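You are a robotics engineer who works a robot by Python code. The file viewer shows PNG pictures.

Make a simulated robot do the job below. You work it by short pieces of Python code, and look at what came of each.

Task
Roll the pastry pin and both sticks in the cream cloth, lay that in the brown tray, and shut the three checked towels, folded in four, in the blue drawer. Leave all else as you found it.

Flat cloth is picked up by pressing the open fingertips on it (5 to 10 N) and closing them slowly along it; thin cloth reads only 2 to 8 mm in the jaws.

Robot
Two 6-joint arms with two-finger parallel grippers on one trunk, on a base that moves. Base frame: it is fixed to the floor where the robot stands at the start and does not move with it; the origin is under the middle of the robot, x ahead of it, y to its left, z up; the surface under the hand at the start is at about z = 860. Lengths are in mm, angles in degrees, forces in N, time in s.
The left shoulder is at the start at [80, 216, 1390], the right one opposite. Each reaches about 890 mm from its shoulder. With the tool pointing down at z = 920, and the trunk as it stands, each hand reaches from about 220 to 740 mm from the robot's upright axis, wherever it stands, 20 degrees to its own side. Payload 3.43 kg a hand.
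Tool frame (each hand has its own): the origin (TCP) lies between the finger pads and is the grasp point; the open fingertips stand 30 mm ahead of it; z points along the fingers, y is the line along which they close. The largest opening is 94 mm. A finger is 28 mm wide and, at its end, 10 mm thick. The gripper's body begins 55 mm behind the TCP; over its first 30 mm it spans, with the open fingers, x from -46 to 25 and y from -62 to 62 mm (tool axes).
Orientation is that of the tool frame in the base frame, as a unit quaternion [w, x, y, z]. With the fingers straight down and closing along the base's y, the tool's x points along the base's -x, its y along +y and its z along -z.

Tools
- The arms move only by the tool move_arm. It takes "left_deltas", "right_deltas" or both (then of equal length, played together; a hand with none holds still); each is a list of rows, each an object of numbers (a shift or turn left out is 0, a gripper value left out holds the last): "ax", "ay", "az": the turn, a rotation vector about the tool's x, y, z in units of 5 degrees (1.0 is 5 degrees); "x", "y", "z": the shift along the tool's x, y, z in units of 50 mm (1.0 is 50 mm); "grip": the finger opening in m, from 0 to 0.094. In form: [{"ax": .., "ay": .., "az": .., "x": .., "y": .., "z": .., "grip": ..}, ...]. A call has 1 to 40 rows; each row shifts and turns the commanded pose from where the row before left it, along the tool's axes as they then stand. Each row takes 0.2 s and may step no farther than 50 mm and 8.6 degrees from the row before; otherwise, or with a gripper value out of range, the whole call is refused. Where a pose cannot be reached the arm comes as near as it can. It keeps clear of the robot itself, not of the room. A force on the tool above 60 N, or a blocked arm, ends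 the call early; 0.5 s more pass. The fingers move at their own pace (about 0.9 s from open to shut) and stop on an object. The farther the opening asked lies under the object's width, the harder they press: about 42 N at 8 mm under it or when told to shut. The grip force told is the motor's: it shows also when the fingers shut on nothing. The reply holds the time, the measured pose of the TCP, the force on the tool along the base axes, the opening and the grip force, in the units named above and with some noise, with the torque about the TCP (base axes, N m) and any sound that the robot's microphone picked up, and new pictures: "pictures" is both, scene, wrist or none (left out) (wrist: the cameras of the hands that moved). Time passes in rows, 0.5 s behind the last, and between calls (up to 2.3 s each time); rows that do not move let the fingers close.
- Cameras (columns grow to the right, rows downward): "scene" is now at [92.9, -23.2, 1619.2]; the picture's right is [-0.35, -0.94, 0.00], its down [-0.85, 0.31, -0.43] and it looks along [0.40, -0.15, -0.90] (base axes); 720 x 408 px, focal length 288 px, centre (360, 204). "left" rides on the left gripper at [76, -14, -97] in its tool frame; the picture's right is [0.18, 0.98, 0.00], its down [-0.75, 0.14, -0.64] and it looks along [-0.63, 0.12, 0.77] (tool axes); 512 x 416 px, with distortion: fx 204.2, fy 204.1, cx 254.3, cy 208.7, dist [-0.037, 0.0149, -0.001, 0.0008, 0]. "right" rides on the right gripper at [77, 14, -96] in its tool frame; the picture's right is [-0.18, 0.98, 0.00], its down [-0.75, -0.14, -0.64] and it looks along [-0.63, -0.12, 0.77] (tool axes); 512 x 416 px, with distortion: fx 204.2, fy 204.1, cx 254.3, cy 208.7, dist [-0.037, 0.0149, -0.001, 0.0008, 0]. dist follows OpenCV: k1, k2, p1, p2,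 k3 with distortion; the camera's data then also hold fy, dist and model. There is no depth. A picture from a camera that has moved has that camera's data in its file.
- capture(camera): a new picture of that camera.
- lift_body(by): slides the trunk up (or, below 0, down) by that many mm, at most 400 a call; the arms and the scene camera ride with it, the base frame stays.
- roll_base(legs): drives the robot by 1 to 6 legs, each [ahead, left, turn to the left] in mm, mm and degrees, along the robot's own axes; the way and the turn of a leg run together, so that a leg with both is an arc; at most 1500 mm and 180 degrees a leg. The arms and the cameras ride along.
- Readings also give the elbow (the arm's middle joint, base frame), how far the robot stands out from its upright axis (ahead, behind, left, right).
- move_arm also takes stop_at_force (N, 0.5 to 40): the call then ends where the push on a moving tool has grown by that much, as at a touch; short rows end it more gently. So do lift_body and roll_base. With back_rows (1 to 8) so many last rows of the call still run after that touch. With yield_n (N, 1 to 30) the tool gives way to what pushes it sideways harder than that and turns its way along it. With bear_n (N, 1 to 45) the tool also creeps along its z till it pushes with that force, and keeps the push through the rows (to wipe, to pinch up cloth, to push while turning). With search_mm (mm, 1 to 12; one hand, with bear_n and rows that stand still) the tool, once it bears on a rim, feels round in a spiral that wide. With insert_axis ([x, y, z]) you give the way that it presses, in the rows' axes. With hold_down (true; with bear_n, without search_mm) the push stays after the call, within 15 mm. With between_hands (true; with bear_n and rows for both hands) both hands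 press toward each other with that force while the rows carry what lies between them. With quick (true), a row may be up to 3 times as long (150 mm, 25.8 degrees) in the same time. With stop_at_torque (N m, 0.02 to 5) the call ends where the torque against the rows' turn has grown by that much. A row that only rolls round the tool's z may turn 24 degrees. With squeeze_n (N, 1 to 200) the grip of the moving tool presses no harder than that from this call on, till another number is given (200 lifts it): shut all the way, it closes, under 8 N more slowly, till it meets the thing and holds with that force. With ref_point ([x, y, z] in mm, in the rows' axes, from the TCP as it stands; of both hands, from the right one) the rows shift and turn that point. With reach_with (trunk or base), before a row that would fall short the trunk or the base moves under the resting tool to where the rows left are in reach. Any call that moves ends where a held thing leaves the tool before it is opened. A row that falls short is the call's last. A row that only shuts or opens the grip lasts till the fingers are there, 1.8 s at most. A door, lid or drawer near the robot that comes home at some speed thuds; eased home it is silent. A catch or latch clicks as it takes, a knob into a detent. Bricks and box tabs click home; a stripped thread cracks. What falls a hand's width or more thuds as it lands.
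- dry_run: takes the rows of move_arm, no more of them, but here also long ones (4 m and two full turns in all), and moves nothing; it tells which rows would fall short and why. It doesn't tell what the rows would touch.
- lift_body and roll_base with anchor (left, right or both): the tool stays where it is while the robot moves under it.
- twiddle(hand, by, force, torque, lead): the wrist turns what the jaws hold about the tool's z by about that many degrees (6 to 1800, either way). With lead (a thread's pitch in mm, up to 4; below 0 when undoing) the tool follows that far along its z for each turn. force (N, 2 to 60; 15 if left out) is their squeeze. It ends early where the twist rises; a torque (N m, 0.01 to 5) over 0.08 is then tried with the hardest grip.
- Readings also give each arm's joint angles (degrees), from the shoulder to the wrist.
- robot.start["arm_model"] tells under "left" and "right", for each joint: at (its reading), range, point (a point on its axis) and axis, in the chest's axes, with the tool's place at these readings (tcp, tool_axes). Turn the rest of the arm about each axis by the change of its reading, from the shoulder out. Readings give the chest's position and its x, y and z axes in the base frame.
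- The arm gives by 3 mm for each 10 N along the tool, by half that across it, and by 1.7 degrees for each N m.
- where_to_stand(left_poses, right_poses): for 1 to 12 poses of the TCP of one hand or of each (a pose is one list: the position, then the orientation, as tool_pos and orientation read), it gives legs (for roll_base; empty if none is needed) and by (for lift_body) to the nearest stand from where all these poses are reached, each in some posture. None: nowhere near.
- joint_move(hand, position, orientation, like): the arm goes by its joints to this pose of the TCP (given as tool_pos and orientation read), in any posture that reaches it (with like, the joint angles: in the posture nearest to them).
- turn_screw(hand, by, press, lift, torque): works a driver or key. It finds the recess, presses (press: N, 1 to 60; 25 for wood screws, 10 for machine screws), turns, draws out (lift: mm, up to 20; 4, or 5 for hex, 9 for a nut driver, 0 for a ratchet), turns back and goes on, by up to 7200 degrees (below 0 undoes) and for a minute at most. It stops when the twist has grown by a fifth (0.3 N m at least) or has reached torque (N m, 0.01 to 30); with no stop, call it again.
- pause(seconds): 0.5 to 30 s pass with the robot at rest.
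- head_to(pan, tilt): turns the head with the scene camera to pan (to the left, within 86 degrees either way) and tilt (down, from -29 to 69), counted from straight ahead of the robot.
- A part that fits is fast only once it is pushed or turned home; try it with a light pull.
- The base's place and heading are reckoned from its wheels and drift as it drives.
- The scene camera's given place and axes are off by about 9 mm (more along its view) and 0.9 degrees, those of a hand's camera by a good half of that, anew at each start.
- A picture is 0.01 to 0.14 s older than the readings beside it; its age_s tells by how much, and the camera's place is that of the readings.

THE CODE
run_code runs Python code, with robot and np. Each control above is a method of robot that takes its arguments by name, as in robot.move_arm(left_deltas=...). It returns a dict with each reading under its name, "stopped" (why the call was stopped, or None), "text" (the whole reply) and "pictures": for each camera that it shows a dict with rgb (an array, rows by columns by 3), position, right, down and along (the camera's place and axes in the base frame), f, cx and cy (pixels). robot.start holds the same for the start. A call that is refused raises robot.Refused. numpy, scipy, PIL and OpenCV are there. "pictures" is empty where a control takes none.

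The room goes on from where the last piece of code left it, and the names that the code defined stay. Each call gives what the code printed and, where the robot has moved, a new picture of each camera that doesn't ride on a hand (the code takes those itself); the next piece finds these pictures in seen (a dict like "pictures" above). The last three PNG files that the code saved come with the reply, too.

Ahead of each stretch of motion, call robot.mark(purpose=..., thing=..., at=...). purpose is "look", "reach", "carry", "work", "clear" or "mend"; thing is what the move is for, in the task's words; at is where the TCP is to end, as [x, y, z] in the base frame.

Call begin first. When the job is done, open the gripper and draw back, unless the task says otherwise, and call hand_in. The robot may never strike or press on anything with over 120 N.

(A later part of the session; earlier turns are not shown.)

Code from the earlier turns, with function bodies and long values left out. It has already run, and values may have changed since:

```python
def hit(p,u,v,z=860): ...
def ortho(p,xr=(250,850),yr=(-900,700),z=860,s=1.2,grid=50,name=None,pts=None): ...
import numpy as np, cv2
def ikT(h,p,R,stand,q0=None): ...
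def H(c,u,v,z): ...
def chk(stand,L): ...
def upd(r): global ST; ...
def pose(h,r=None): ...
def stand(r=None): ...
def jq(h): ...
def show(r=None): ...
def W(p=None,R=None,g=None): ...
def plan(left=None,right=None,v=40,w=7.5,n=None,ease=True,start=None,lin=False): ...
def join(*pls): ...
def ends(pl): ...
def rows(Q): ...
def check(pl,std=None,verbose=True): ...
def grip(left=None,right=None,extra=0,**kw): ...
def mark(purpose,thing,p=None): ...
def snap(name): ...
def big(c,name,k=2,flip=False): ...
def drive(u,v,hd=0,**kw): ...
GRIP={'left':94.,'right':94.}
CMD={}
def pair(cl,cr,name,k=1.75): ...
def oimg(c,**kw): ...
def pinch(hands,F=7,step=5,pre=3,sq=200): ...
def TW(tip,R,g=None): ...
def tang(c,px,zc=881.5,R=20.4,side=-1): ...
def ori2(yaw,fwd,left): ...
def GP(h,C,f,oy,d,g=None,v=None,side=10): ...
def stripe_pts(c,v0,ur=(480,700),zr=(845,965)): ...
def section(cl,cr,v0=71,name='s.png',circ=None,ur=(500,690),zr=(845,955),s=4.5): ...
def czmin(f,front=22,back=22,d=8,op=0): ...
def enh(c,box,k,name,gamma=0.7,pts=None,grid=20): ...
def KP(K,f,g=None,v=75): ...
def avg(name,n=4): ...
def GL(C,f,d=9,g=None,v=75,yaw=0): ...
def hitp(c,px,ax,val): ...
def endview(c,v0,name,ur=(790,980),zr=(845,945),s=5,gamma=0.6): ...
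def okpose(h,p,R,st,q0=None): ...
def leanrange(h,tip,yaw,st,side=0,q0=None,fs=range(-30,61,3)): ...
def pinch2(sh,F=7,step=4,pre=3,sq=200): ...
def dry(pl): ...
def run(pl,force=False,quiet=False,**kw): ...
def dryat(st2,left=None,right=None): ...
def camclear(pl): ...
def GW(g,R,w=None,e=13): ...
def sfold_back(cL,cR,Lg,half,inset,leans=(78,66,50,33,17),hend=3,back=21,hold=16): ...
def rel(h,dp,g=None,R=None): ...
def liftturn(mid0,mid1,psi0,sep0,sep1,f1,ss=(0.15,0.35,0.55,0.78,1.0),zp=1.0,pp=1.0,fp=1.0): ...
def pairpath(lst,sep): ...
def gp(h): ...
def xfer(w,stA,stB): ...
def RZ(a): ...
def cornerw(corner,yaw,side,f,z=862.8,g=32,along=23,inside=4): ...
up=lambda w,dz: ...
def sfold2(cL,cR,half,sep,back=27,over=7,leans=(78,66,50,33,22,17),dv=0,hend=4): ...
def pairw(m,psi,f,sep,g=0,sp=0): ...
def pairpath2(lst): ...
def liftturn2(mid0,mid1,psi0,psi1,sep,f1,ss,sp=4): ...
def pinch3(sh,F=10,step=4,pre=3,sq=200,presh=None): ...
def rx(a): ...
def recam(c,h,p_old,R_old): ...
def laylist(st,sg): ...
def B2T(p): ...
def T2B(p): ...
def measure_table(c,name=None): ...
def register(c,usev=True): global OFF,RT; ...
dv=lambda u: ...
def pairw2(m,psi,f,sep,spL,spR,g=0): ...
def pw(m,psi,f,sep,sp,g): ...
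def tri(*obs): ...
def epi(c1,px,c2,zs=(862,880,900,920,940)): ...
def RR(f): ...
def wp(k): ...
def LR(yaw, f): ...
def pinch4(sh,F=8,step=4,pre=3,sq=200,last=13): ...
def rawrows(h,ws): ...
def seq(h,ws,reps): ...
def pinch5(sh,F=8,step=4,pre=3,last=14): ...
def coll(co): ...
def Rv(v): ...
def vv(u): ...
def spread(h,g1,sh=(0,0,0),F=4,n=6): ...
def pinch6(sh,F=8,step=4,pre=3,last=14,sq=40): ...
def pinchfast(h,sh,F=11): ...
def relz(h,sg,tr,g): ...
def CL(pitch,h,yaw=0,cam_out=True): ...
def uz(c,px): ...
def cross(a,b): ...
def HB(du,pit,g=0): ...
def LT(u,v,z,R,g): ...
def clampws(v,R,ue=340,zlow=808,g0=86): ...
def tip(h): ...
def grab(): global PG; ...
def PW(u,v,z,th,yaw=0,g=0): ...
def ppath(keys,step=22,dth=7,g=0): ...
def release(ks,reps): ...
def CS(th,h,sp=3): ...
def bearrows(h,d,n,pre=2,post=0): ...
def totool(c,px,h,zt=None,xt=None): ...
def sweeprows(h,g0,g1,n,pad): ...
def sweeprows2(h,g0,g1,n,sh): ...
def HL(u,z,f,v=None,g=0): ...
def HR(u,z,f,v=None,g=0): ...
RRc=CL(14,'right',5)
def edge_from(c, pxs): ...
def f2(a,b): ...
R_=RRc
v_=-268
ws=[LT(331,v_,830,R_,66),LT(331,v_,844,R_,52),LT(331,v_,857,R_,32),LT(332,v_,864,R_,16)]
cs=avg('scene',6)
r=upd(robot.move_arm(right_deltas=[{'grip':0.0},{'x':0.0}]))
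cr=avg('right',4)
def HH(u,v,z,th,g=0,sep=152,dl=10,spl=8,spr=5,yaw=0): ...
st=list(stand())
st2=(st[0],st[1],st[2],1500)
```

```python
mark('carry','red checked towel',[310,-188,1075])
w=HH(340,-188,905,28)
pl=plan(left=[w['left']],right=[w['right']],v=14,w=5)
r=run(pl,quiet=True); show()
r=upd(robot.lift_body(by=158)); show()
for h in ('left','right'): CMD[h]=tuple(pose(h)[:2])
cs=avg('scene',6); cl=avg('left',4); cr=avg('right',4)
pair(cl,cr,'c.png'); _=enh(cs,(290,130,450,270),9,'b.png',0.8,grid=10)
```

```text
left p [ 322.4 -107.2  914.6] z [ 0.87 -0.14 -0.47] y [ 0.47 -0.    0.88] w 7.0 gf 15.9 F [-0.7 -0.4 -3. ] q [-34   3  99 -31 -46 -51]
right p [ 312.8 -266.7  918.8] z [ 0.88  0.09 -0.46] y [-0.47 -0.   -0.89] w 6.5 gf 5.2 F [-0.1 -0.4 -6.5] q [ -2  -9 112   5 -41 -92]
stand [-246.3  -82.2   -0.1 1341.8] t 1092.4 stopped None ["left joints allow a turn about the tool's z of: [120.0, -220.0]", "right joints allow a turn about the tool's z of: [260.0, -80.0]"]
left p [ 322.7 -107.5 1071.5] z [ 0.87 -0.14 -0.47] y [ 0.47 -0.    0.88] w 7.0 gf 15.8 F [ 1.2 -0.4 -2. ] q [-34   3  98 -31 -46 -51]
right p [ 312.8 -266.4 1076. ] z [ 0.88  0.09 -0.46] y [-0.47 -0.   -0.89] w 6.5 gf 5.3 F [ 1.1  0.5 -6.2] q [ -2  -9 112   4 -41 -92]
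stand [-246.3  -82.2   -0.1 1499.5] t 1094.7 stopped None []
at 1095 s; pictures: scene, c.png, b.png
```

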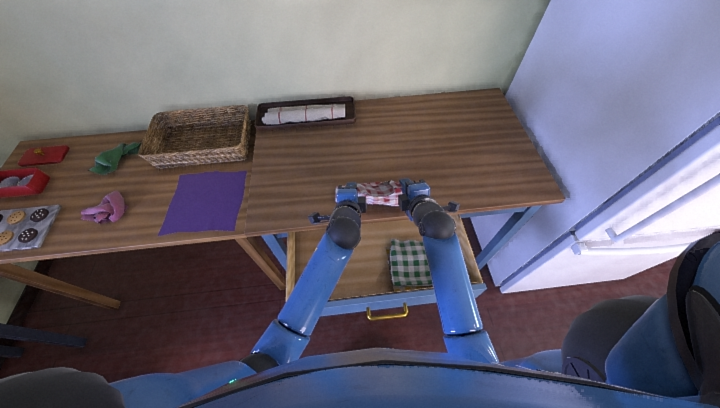

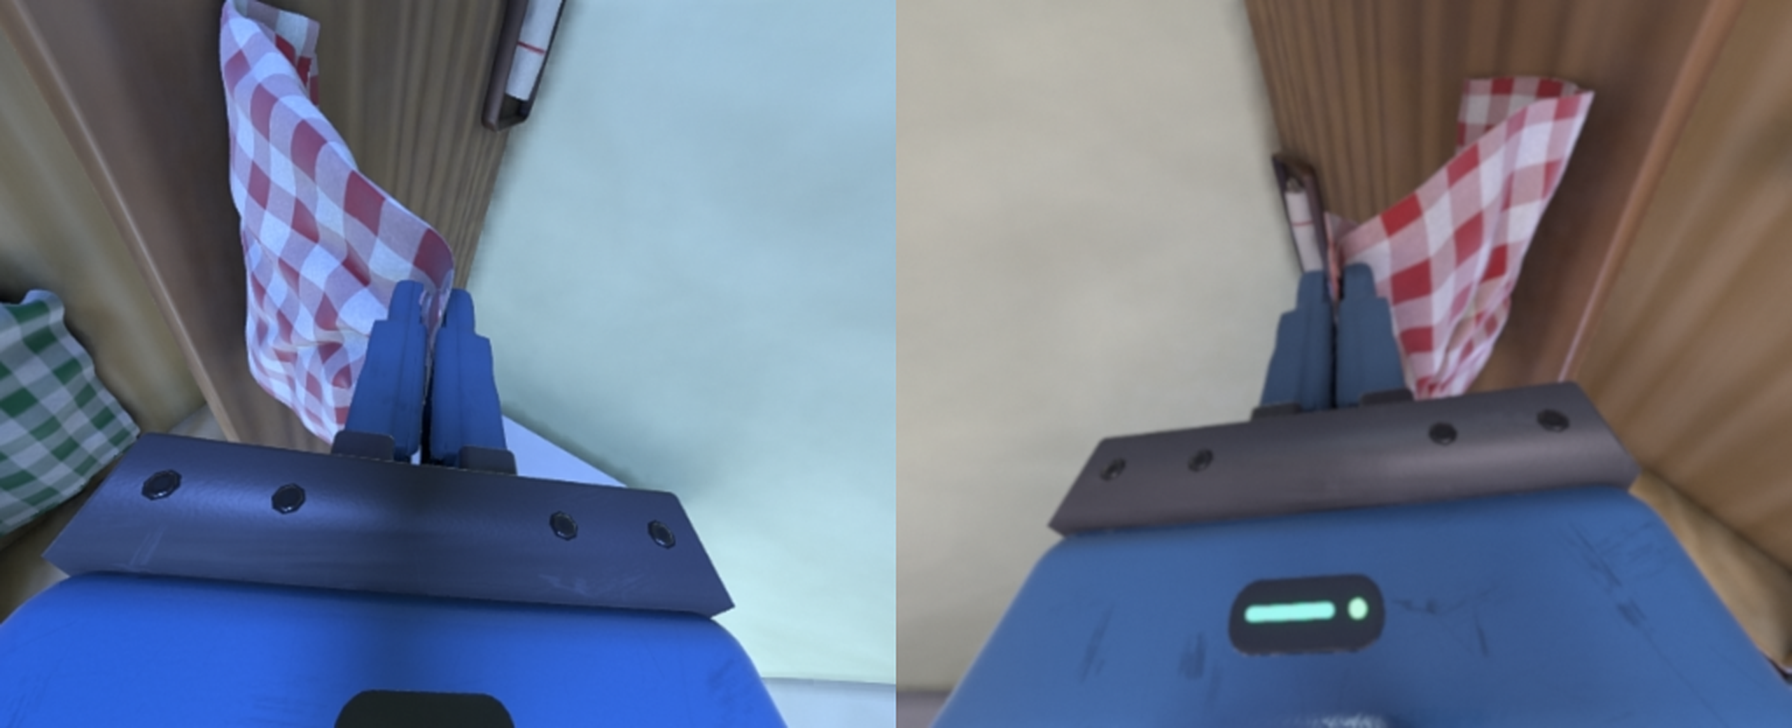

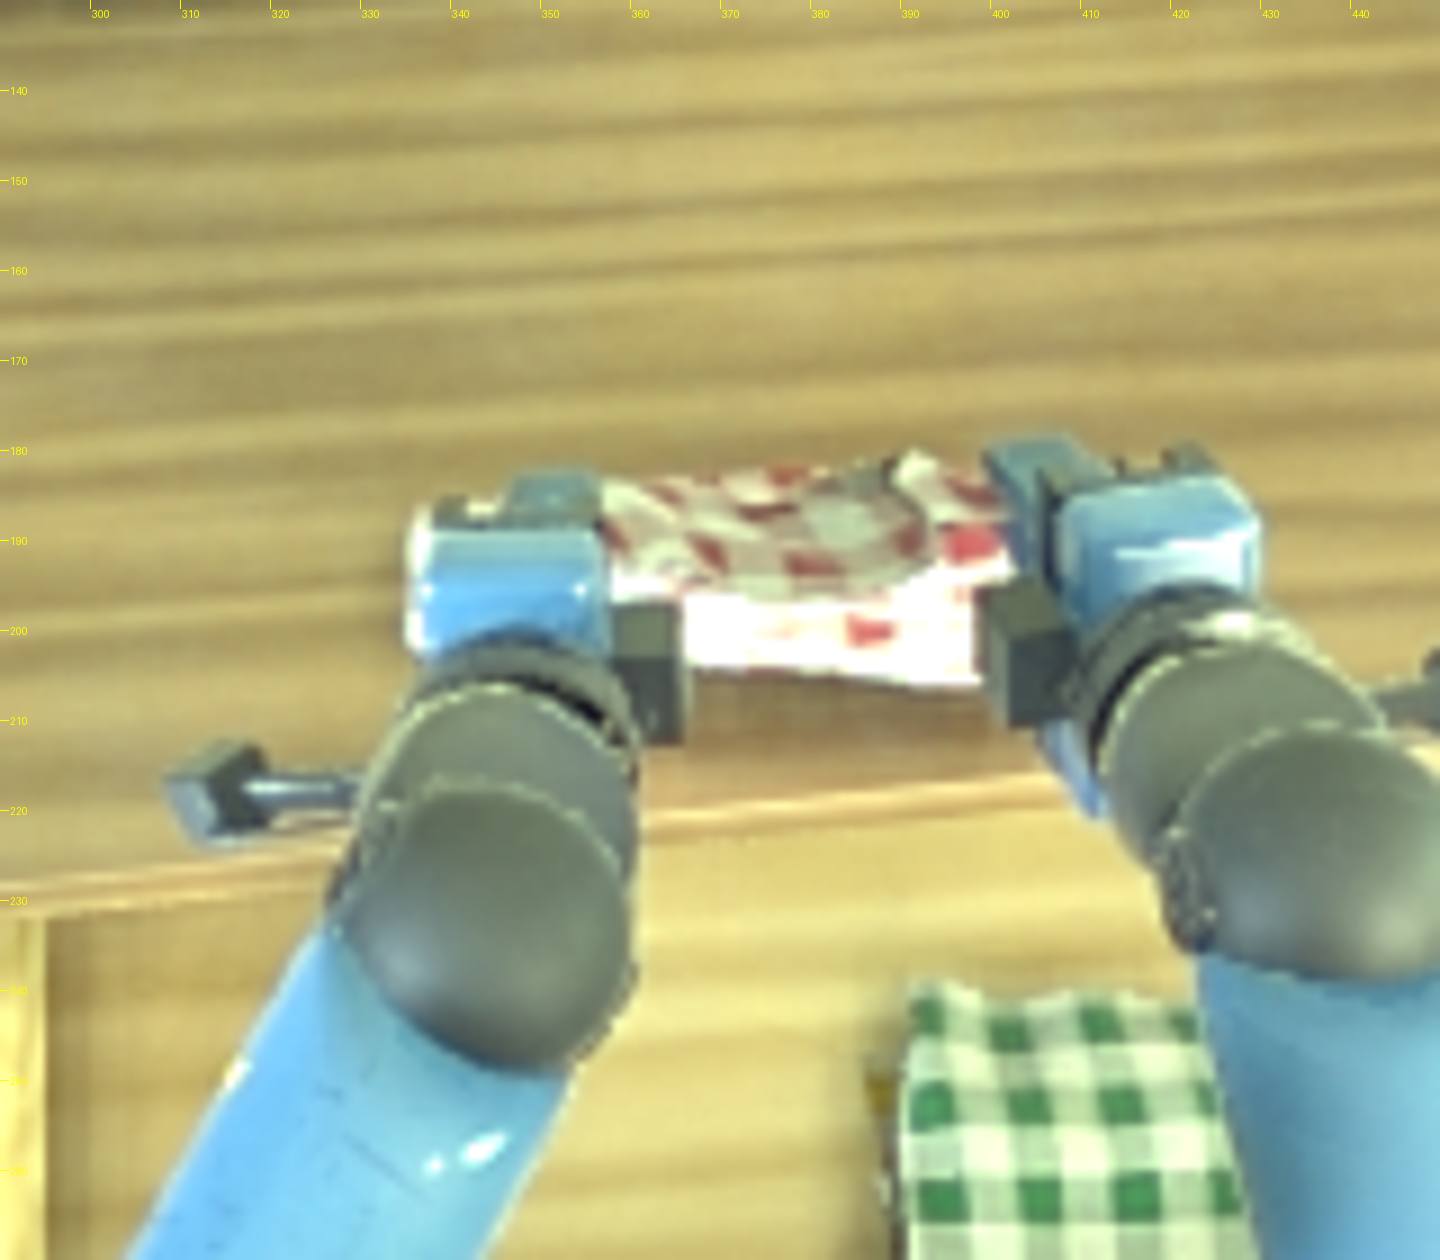

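```python
def hpath(keys,step=22,dth=7,**kw):
    from scipy.interpolate import PchipInterpolator
    K=np.array(keys,float); d=np.diff(K,axis=0)
    L=np.maximum(np.linalg.norm(d[:,:3],axis=1)/step,np.abs(d[:,3])/dth); s=np.r_[0,np.cumsum(L)]
    n=int(np.ceil(s[-1]))+2; vel=np.minimum(1,np.minimum((np.arange(n)+1)/3.0,(n-np.arange(n))/3.0)); t=np.r_[0,np.cumsum(vel)]/vel.sum()
    P=PchipInterpolator(s,K)(t*s[-1])
    return {h:[(*pose(h)[:2],GRIP[h])]+[tuple(HH(*p,**kw)[h]) for p in P[1:]] for h in ('left','right')}
mark('carry','red checked towel',[140,-59,1125])
pl=hpath([(340,-188,1062,28),(335,-180,1150,32),(300,-150,1190,38),(235,-95,1165,47),(180,-59,1110,56)],step=24)
d=dry(pl); print(len(pl['left']))
```

```text
DRY: every row is in reach
17
at 1095 s; pictures: scene
```

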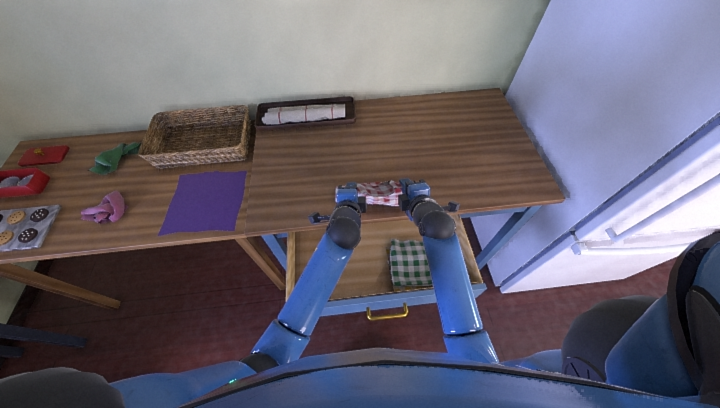

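```python
r=run(pl,quiet=True); show()
cs=avg('scene',6); cl=avg('left',4); cr=avg('right',4)
pair(cl,cr,'c.png'); _=enh(cs,(270,170,450,330),8,'b.png',0.9,grid=10)
```

```text
left p [ 168.8   20.7 1127.5] z [ 0.55 -0.14 -0.82] y [ 0.83 -0.    0.56] w 6.7 gf 15.7 F [ 0.8  0.7 -1.1] q [-21 -12 139  -4 -92 -73]
right p [ 163.7 -137.8 1136.4] z [ 0.56  0.09 -0.83] y [-0.83  0.01 -0.56] w 6.5 gf 5.5 F [ 1.1  0.9 -3.8] q [-33  -8 137 -13 -97 -63]
stand [-246.4  -82.    -0.1 1499.4] t 1098.6 stopped None ["left joints allow a turn about the tool's z of: [100.0, -240.0]", "right joints allow a turn about the tool's z of: [230.0, -100.0]"]
at 1099 s; pictures: scene, c.png, b.png
```

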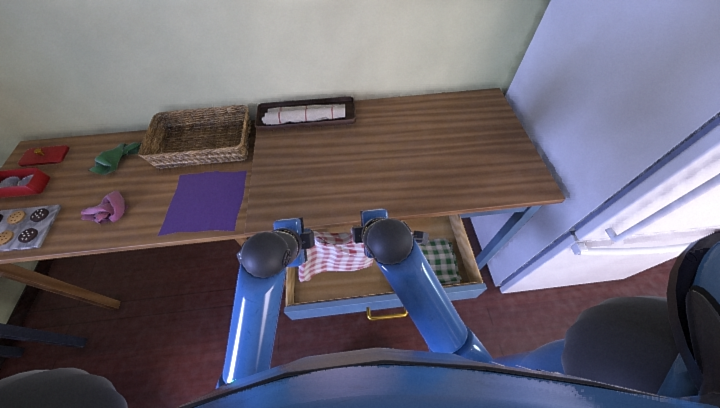

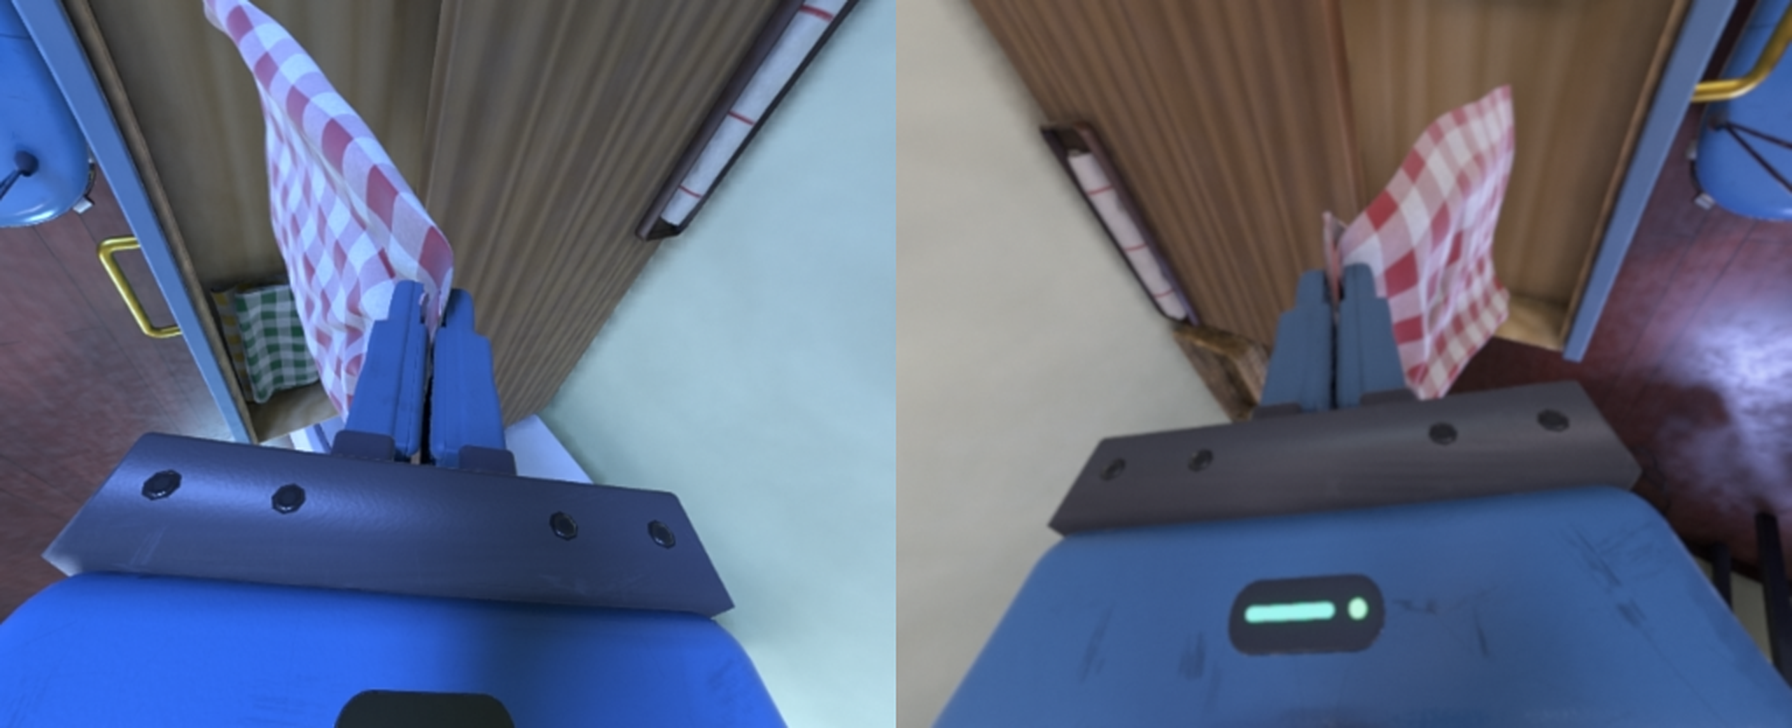

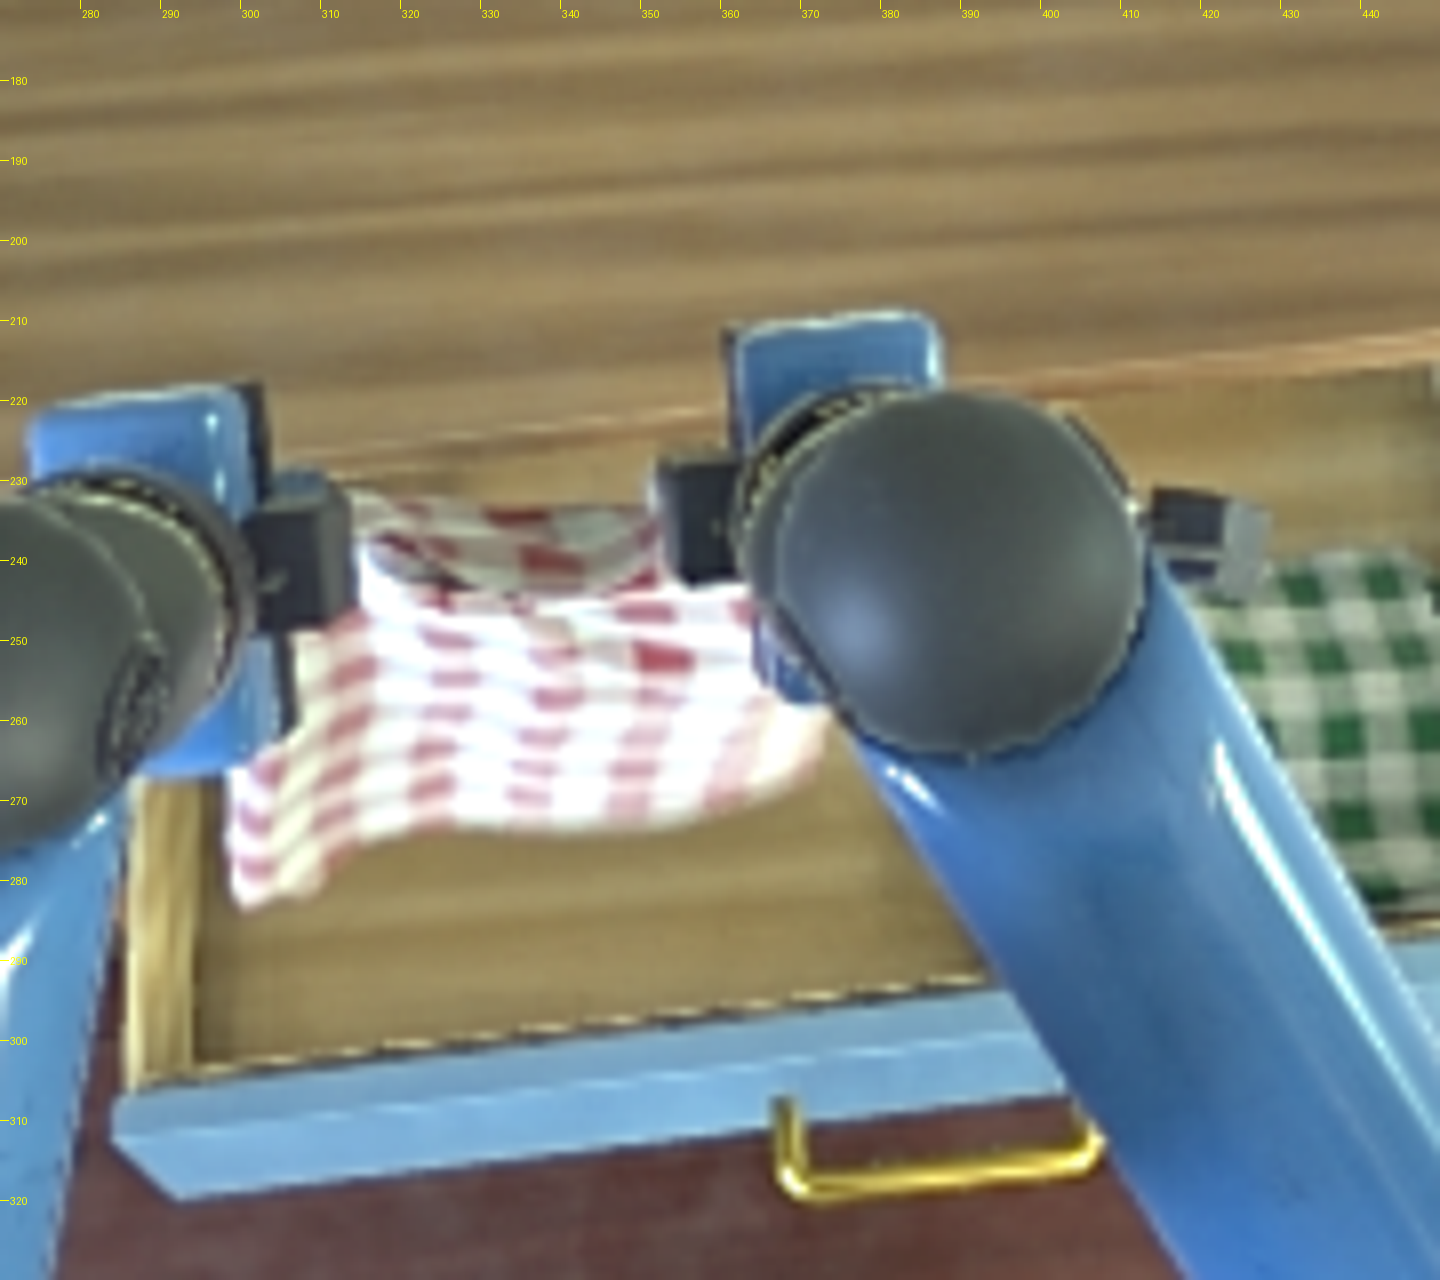

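```python
cr=avg('right',10); cl=avg('left',10)
_=enh(cr,(230,30,370,240),6,'a.png',1.0,grid=10)
_=enh(cl,(100,0,280,250),5,'c.png',0.8,grid=10)
print(cr['position'],cl['position'])
print('D',tri((cr,(349,50)),(cs,(373,262))))
print('MidBot',tri((cl,(120,5)),(cs,(301,283))))
```

```text
[  99.40308467 -219.0867898  1206.08939453] [ 118.80201398  106.79811278 1188.81545025]
D (array([ 186.5, -155.5,  859.4]), [0.4, 0.4])
MidBot (array([156. ,  70.9, 857.8]), [9.1, 9.1])
at 1100 s; pictures: a.png, c.png
```

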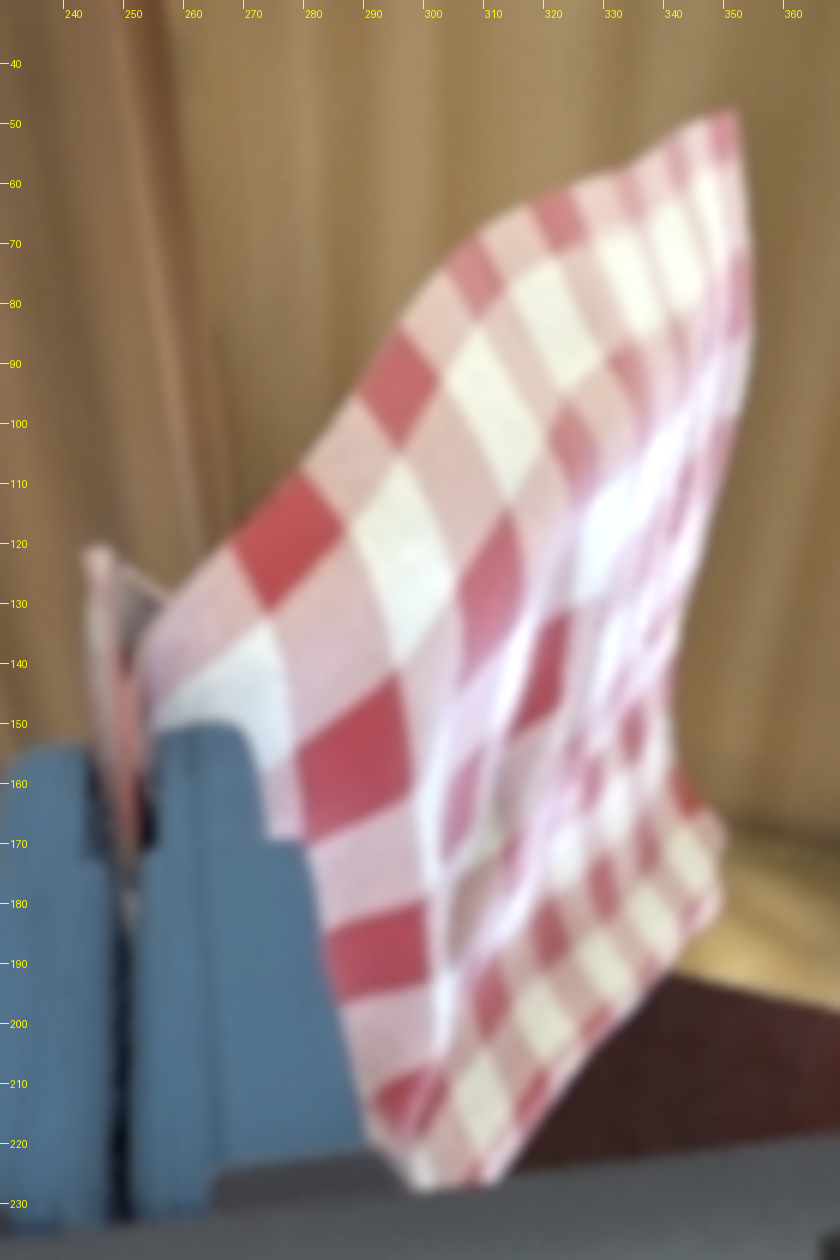

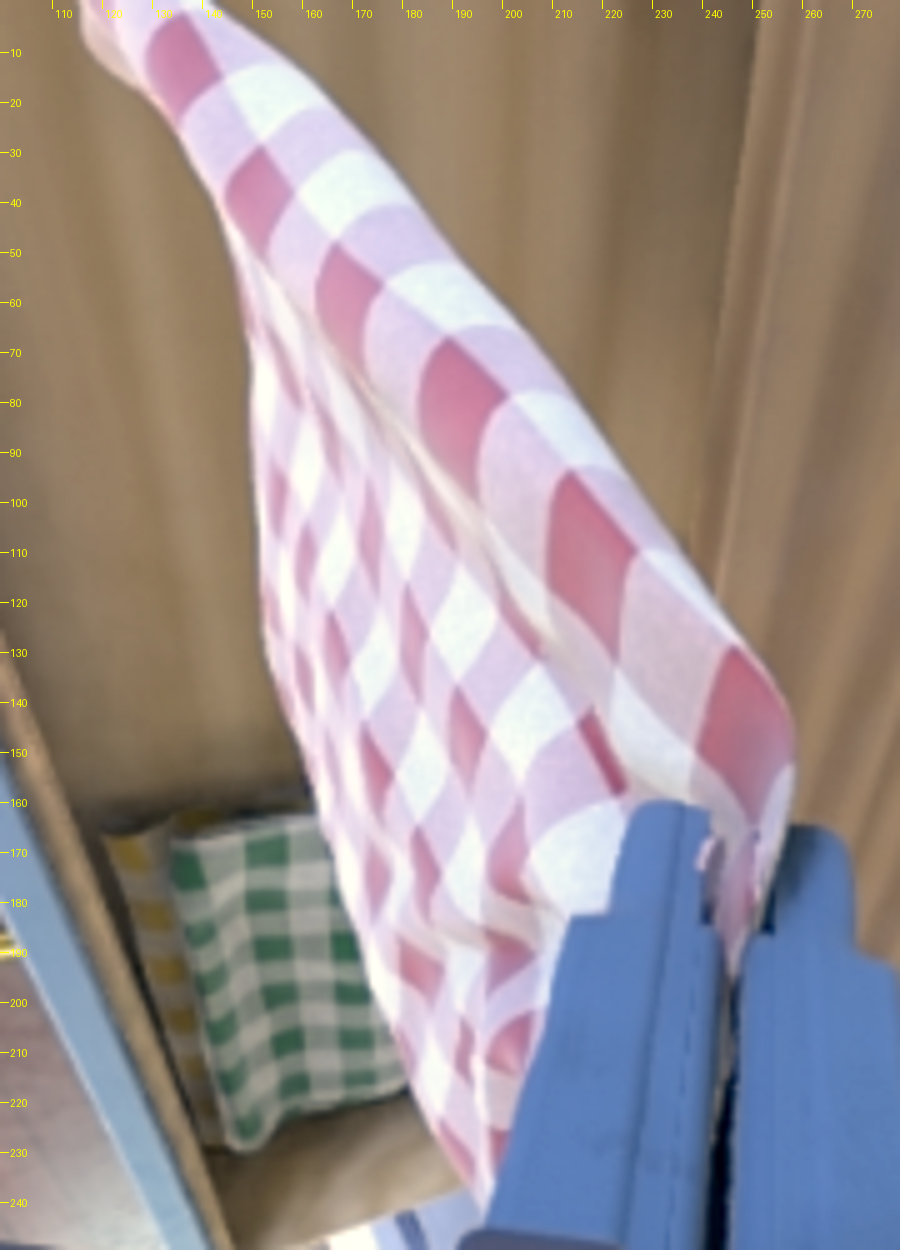

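```python
print('fold bottom',tri((cr,(349.5,180)),(cs,(300.5,283.3))))
print('bulge',tri((cr,(350,168)),(cs,(309,281.5))))
print('#5 hem',tri((cr,(344,162)),(cs,(312,277))))
print('#4 hem',tri((cr,(341,140)),(cs,(324,273.5))))
print('#2 hem',tri((cr,(350,103)),(cs,(348.5,274))))
print('#1 hem',tri((cr,(354,80)),(cs,(361,271.5))))
for z in (805,815,825): print(z,'D',hit(cr,352,48,z).round(0),[hit(cs,*p,z).round(0)[:2].tolist() for p in [(300.5,283.3),(312,277),(324,273.5),(348.5,274),(361,271.5),(370,267)]])
_=enh(cs,(285,225,390,295),14,'b.png',2.0,grid=10)
```

```text
fold bottom (array([161.8,  84.4, 822.4]), [3.0, 3.0])
bulge (array([166.2,  57.9, 816.2]), [2.8, 2.8])
#5 hem (array([180.8,  48.1, 812.9]), [2.5, 2.5])
#4 hem (array([196.5,  10.7, 790.8]), [3.5, 3.5])
#2 hem (array([182.1, -70.8, 805.7]), [6.2, 6.2])
#1 hem (array([ 177.2, -112.6,  826.1]), [5.2, 5.2])
805 D [ 196. -148.  805.] [[165.0, 87.0], [181.0, 49.0], [188.0, 8.0], [176.0, -73.0], [179.0, -115.0], [191.0, -147.0]]
815 D [ 193. -150.  815.] [[161.0, 85.0], [177.0, 47.0], [184.0, 7.0], [173.0, -73.0], [176.0, -115.0], [188.0, -146.0]]
825 D [ 191. -151.  825.] [[158.0, 83.0], [174.0, 46.0], [181.0, 6.0], [169.0, -73.0], [172.0, -114.0], [184.0, -146.0]]
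at 1100 s; pictures: b.png
```

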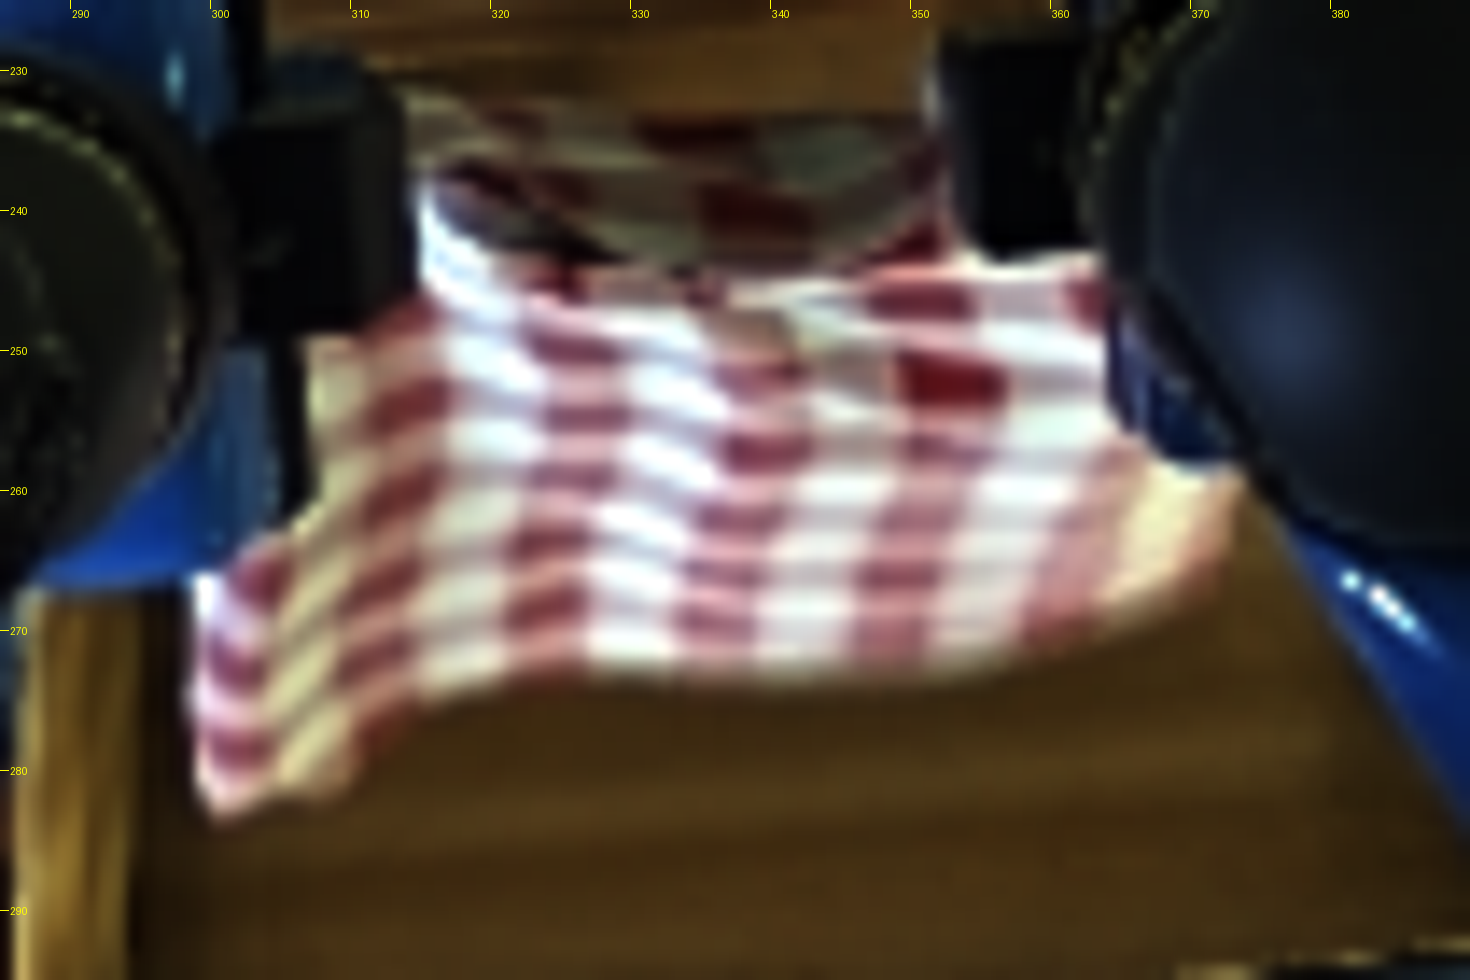

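```python
mark('work','red checked towel',[277,-69,915])
pl=hpath([(180,-59,1110,56),(143,-66,1068,54),(129,-69,1042,53),(141,-69,1026,53),(172,-69,1006,55),(232,-69,950,60),(290,-69,890,66)],step=15,sep=157)
d=dry(pl); print(len(pl['left']))
r=run(pl,quiet=True); show()
cs=avg('scene',6); cl=avg('left',4); cr=avg('right',4)
pair(cl,cr,'c.png'); _=ortho(cs,(60,400),(-300,180),z=733,s=3,grid=20,name='b.png')
```

```text
DRY: every row is in reach
24
left p [282.3  14.4 908. ] z [ 0.4  -0.14 -0.9 ] y [0.91 0.   0.41] w 6.7 gf 14.7 F [-0.8 -2.3 -0.9] q [-14   4  85   2 -63 -78]
right p [ 278.  -149.5  917.6] z [ 0.41  0.09 -0.91] y [-0.91  0.   -0.41] w 6.5 gf 5.1 F [-0.3  1.8 -2.9] q [-20   5  85  -3 -66 -71]
stand [-246.1  -82.2   -0.1 1499.4] t 1105.0 stopped None ["left joints allow a turn about the tool's z of: [90.0, -250.0]", "right joints allow a turn about the tool's z of: [240.0, -100.0]"]
at 1105 s; pictures: scene, c.png, b.png
```

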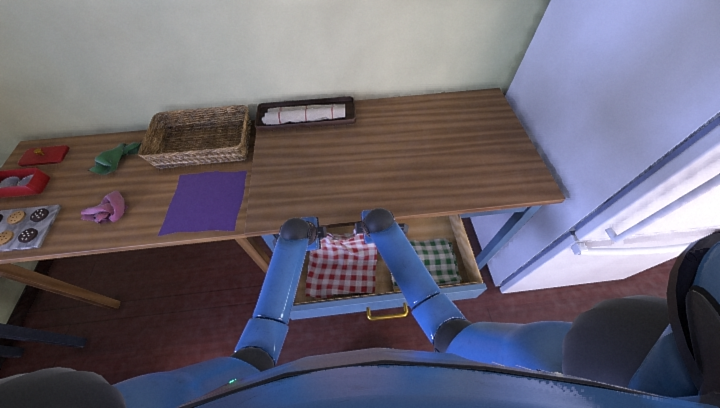

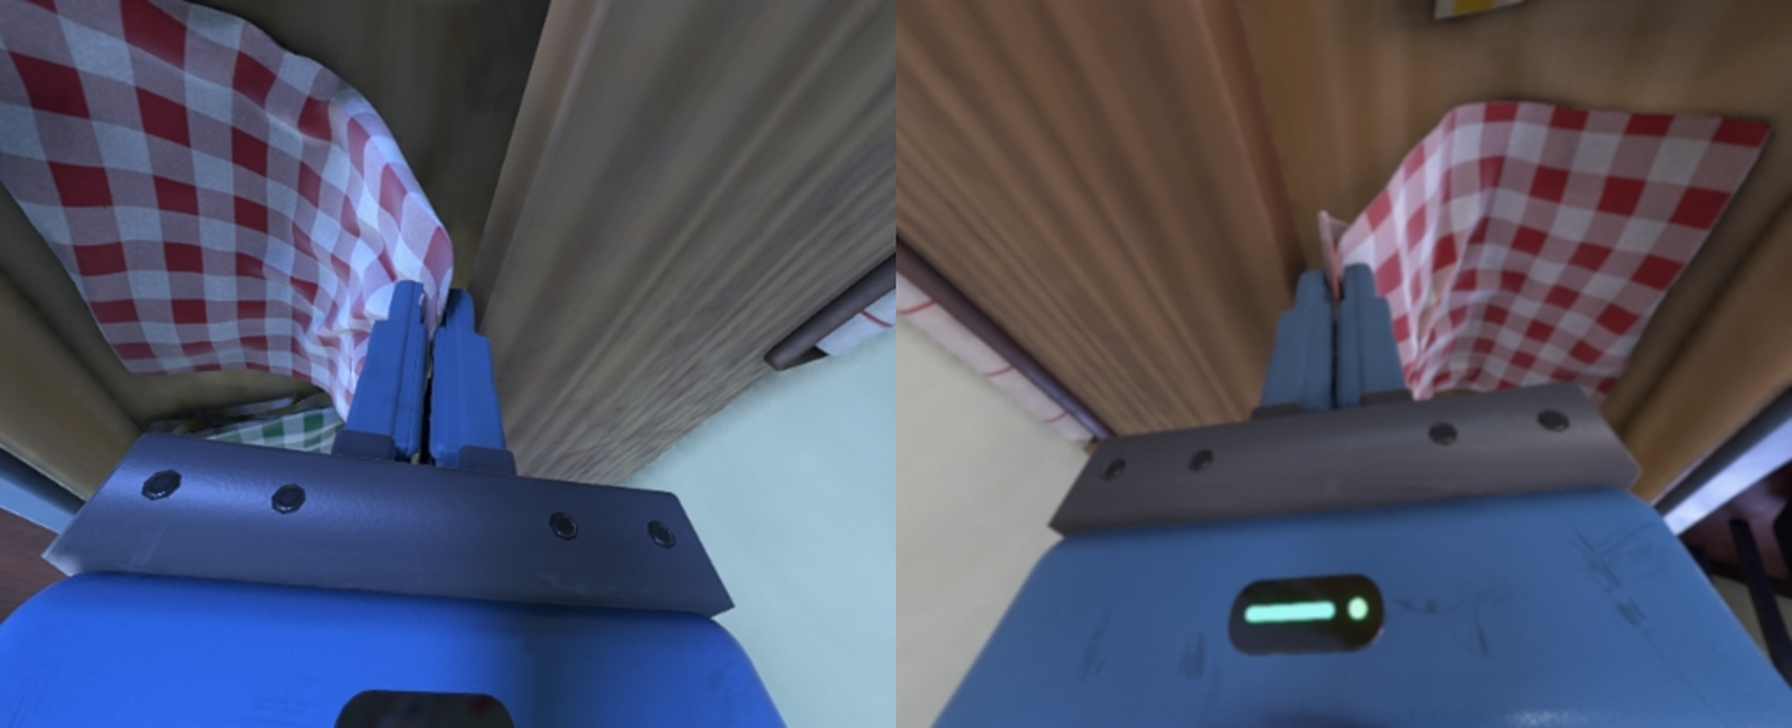

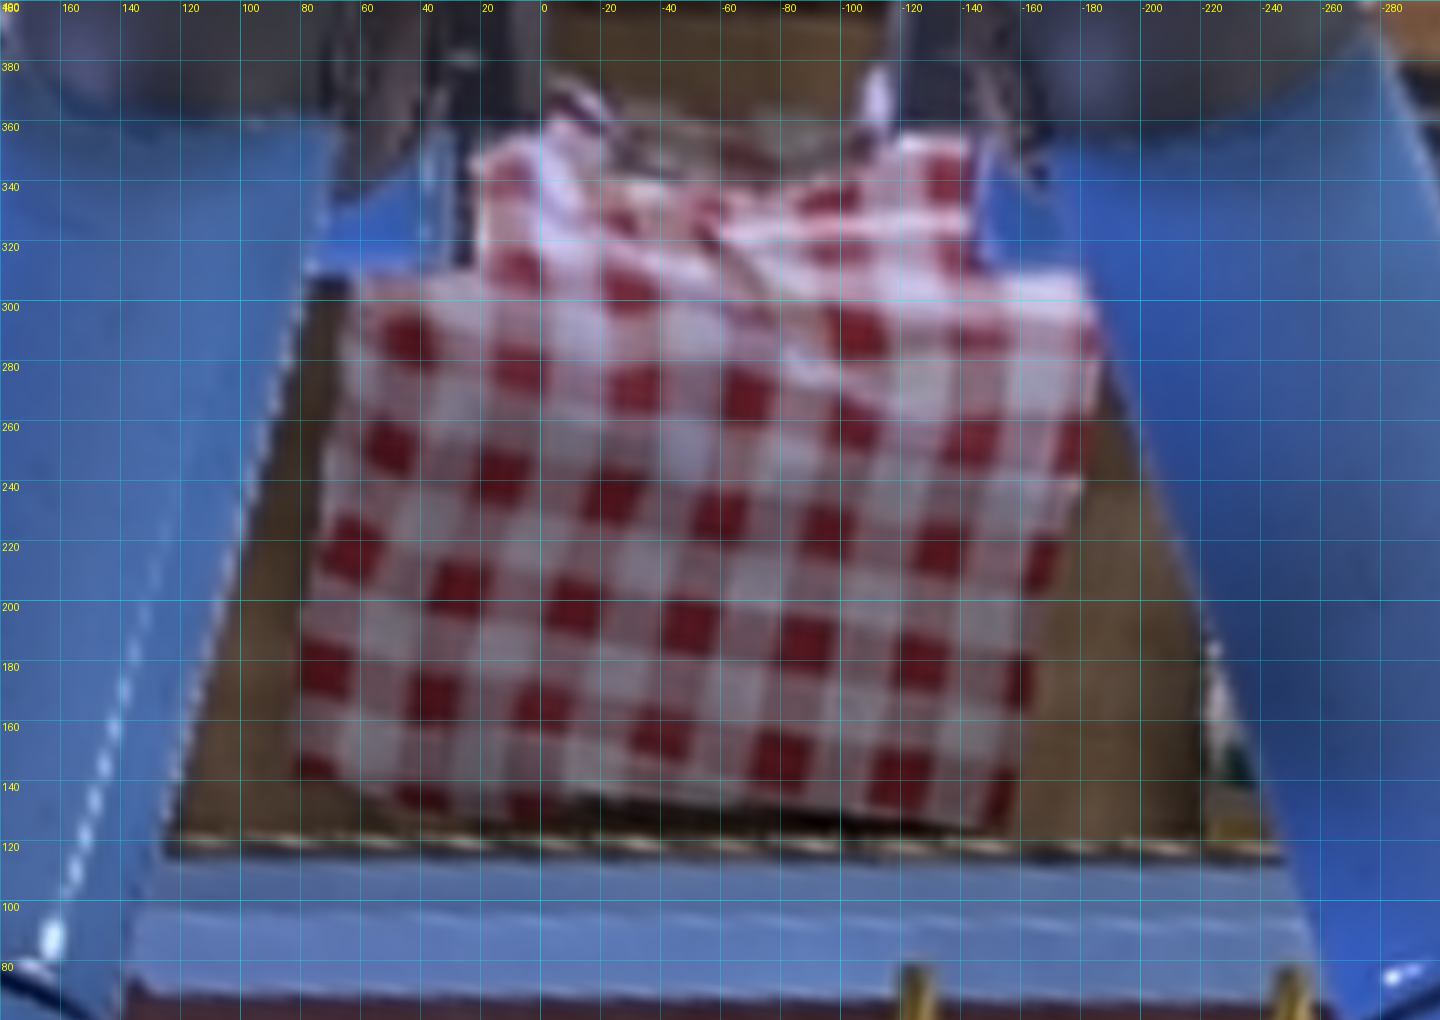

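```python
mark('mend','red checked towel',[155,-69,975])
pl=hpath([(290,-69,890,66),(292,-69,970,62),(288,-69,1050,58),(258,-69,1022,57),(212,-69,980,57),(168,-69,950,58)],step=22,sep=157)
r=run(pl,quiet=True); show()
cs=avg('scene',6); cl=avg('left',4); cr=avg('right',6)
pair(cl,cr,'c.png'); _=enh(cr,(190,0,400,240),5,'a.png',0.8,grid=10)
```

```text
left p [157.3  13.3 967. ] z [ 0.53 -0.14 -0.84] y [ 0.84 -0.    0.54] w 6.7 gf 15.8 F [ 1.2  1.  -2. ] q [-23 -19 115  -5 -63 -68]
right p [ 152.1 -149.7  976.2] z [ 0.53  0.09 -0.85] y [-0.85 -0.   -0.53] w 6.5 gf 5.2 F [ 1.2  0.7 -3.8] q [-32 -17 115 -13 -68 -58]
stand [-246.5  -82.1   -0.1 1499.4] t 1108.7 stopped None ["left joints allow a turn about the tool's z of: [100.0, -240.0]", "right joints allow a turn about the tool's z of: [230.0, -110.0]"]
at 1109 s; pictures: scene, c.png, a.png
```

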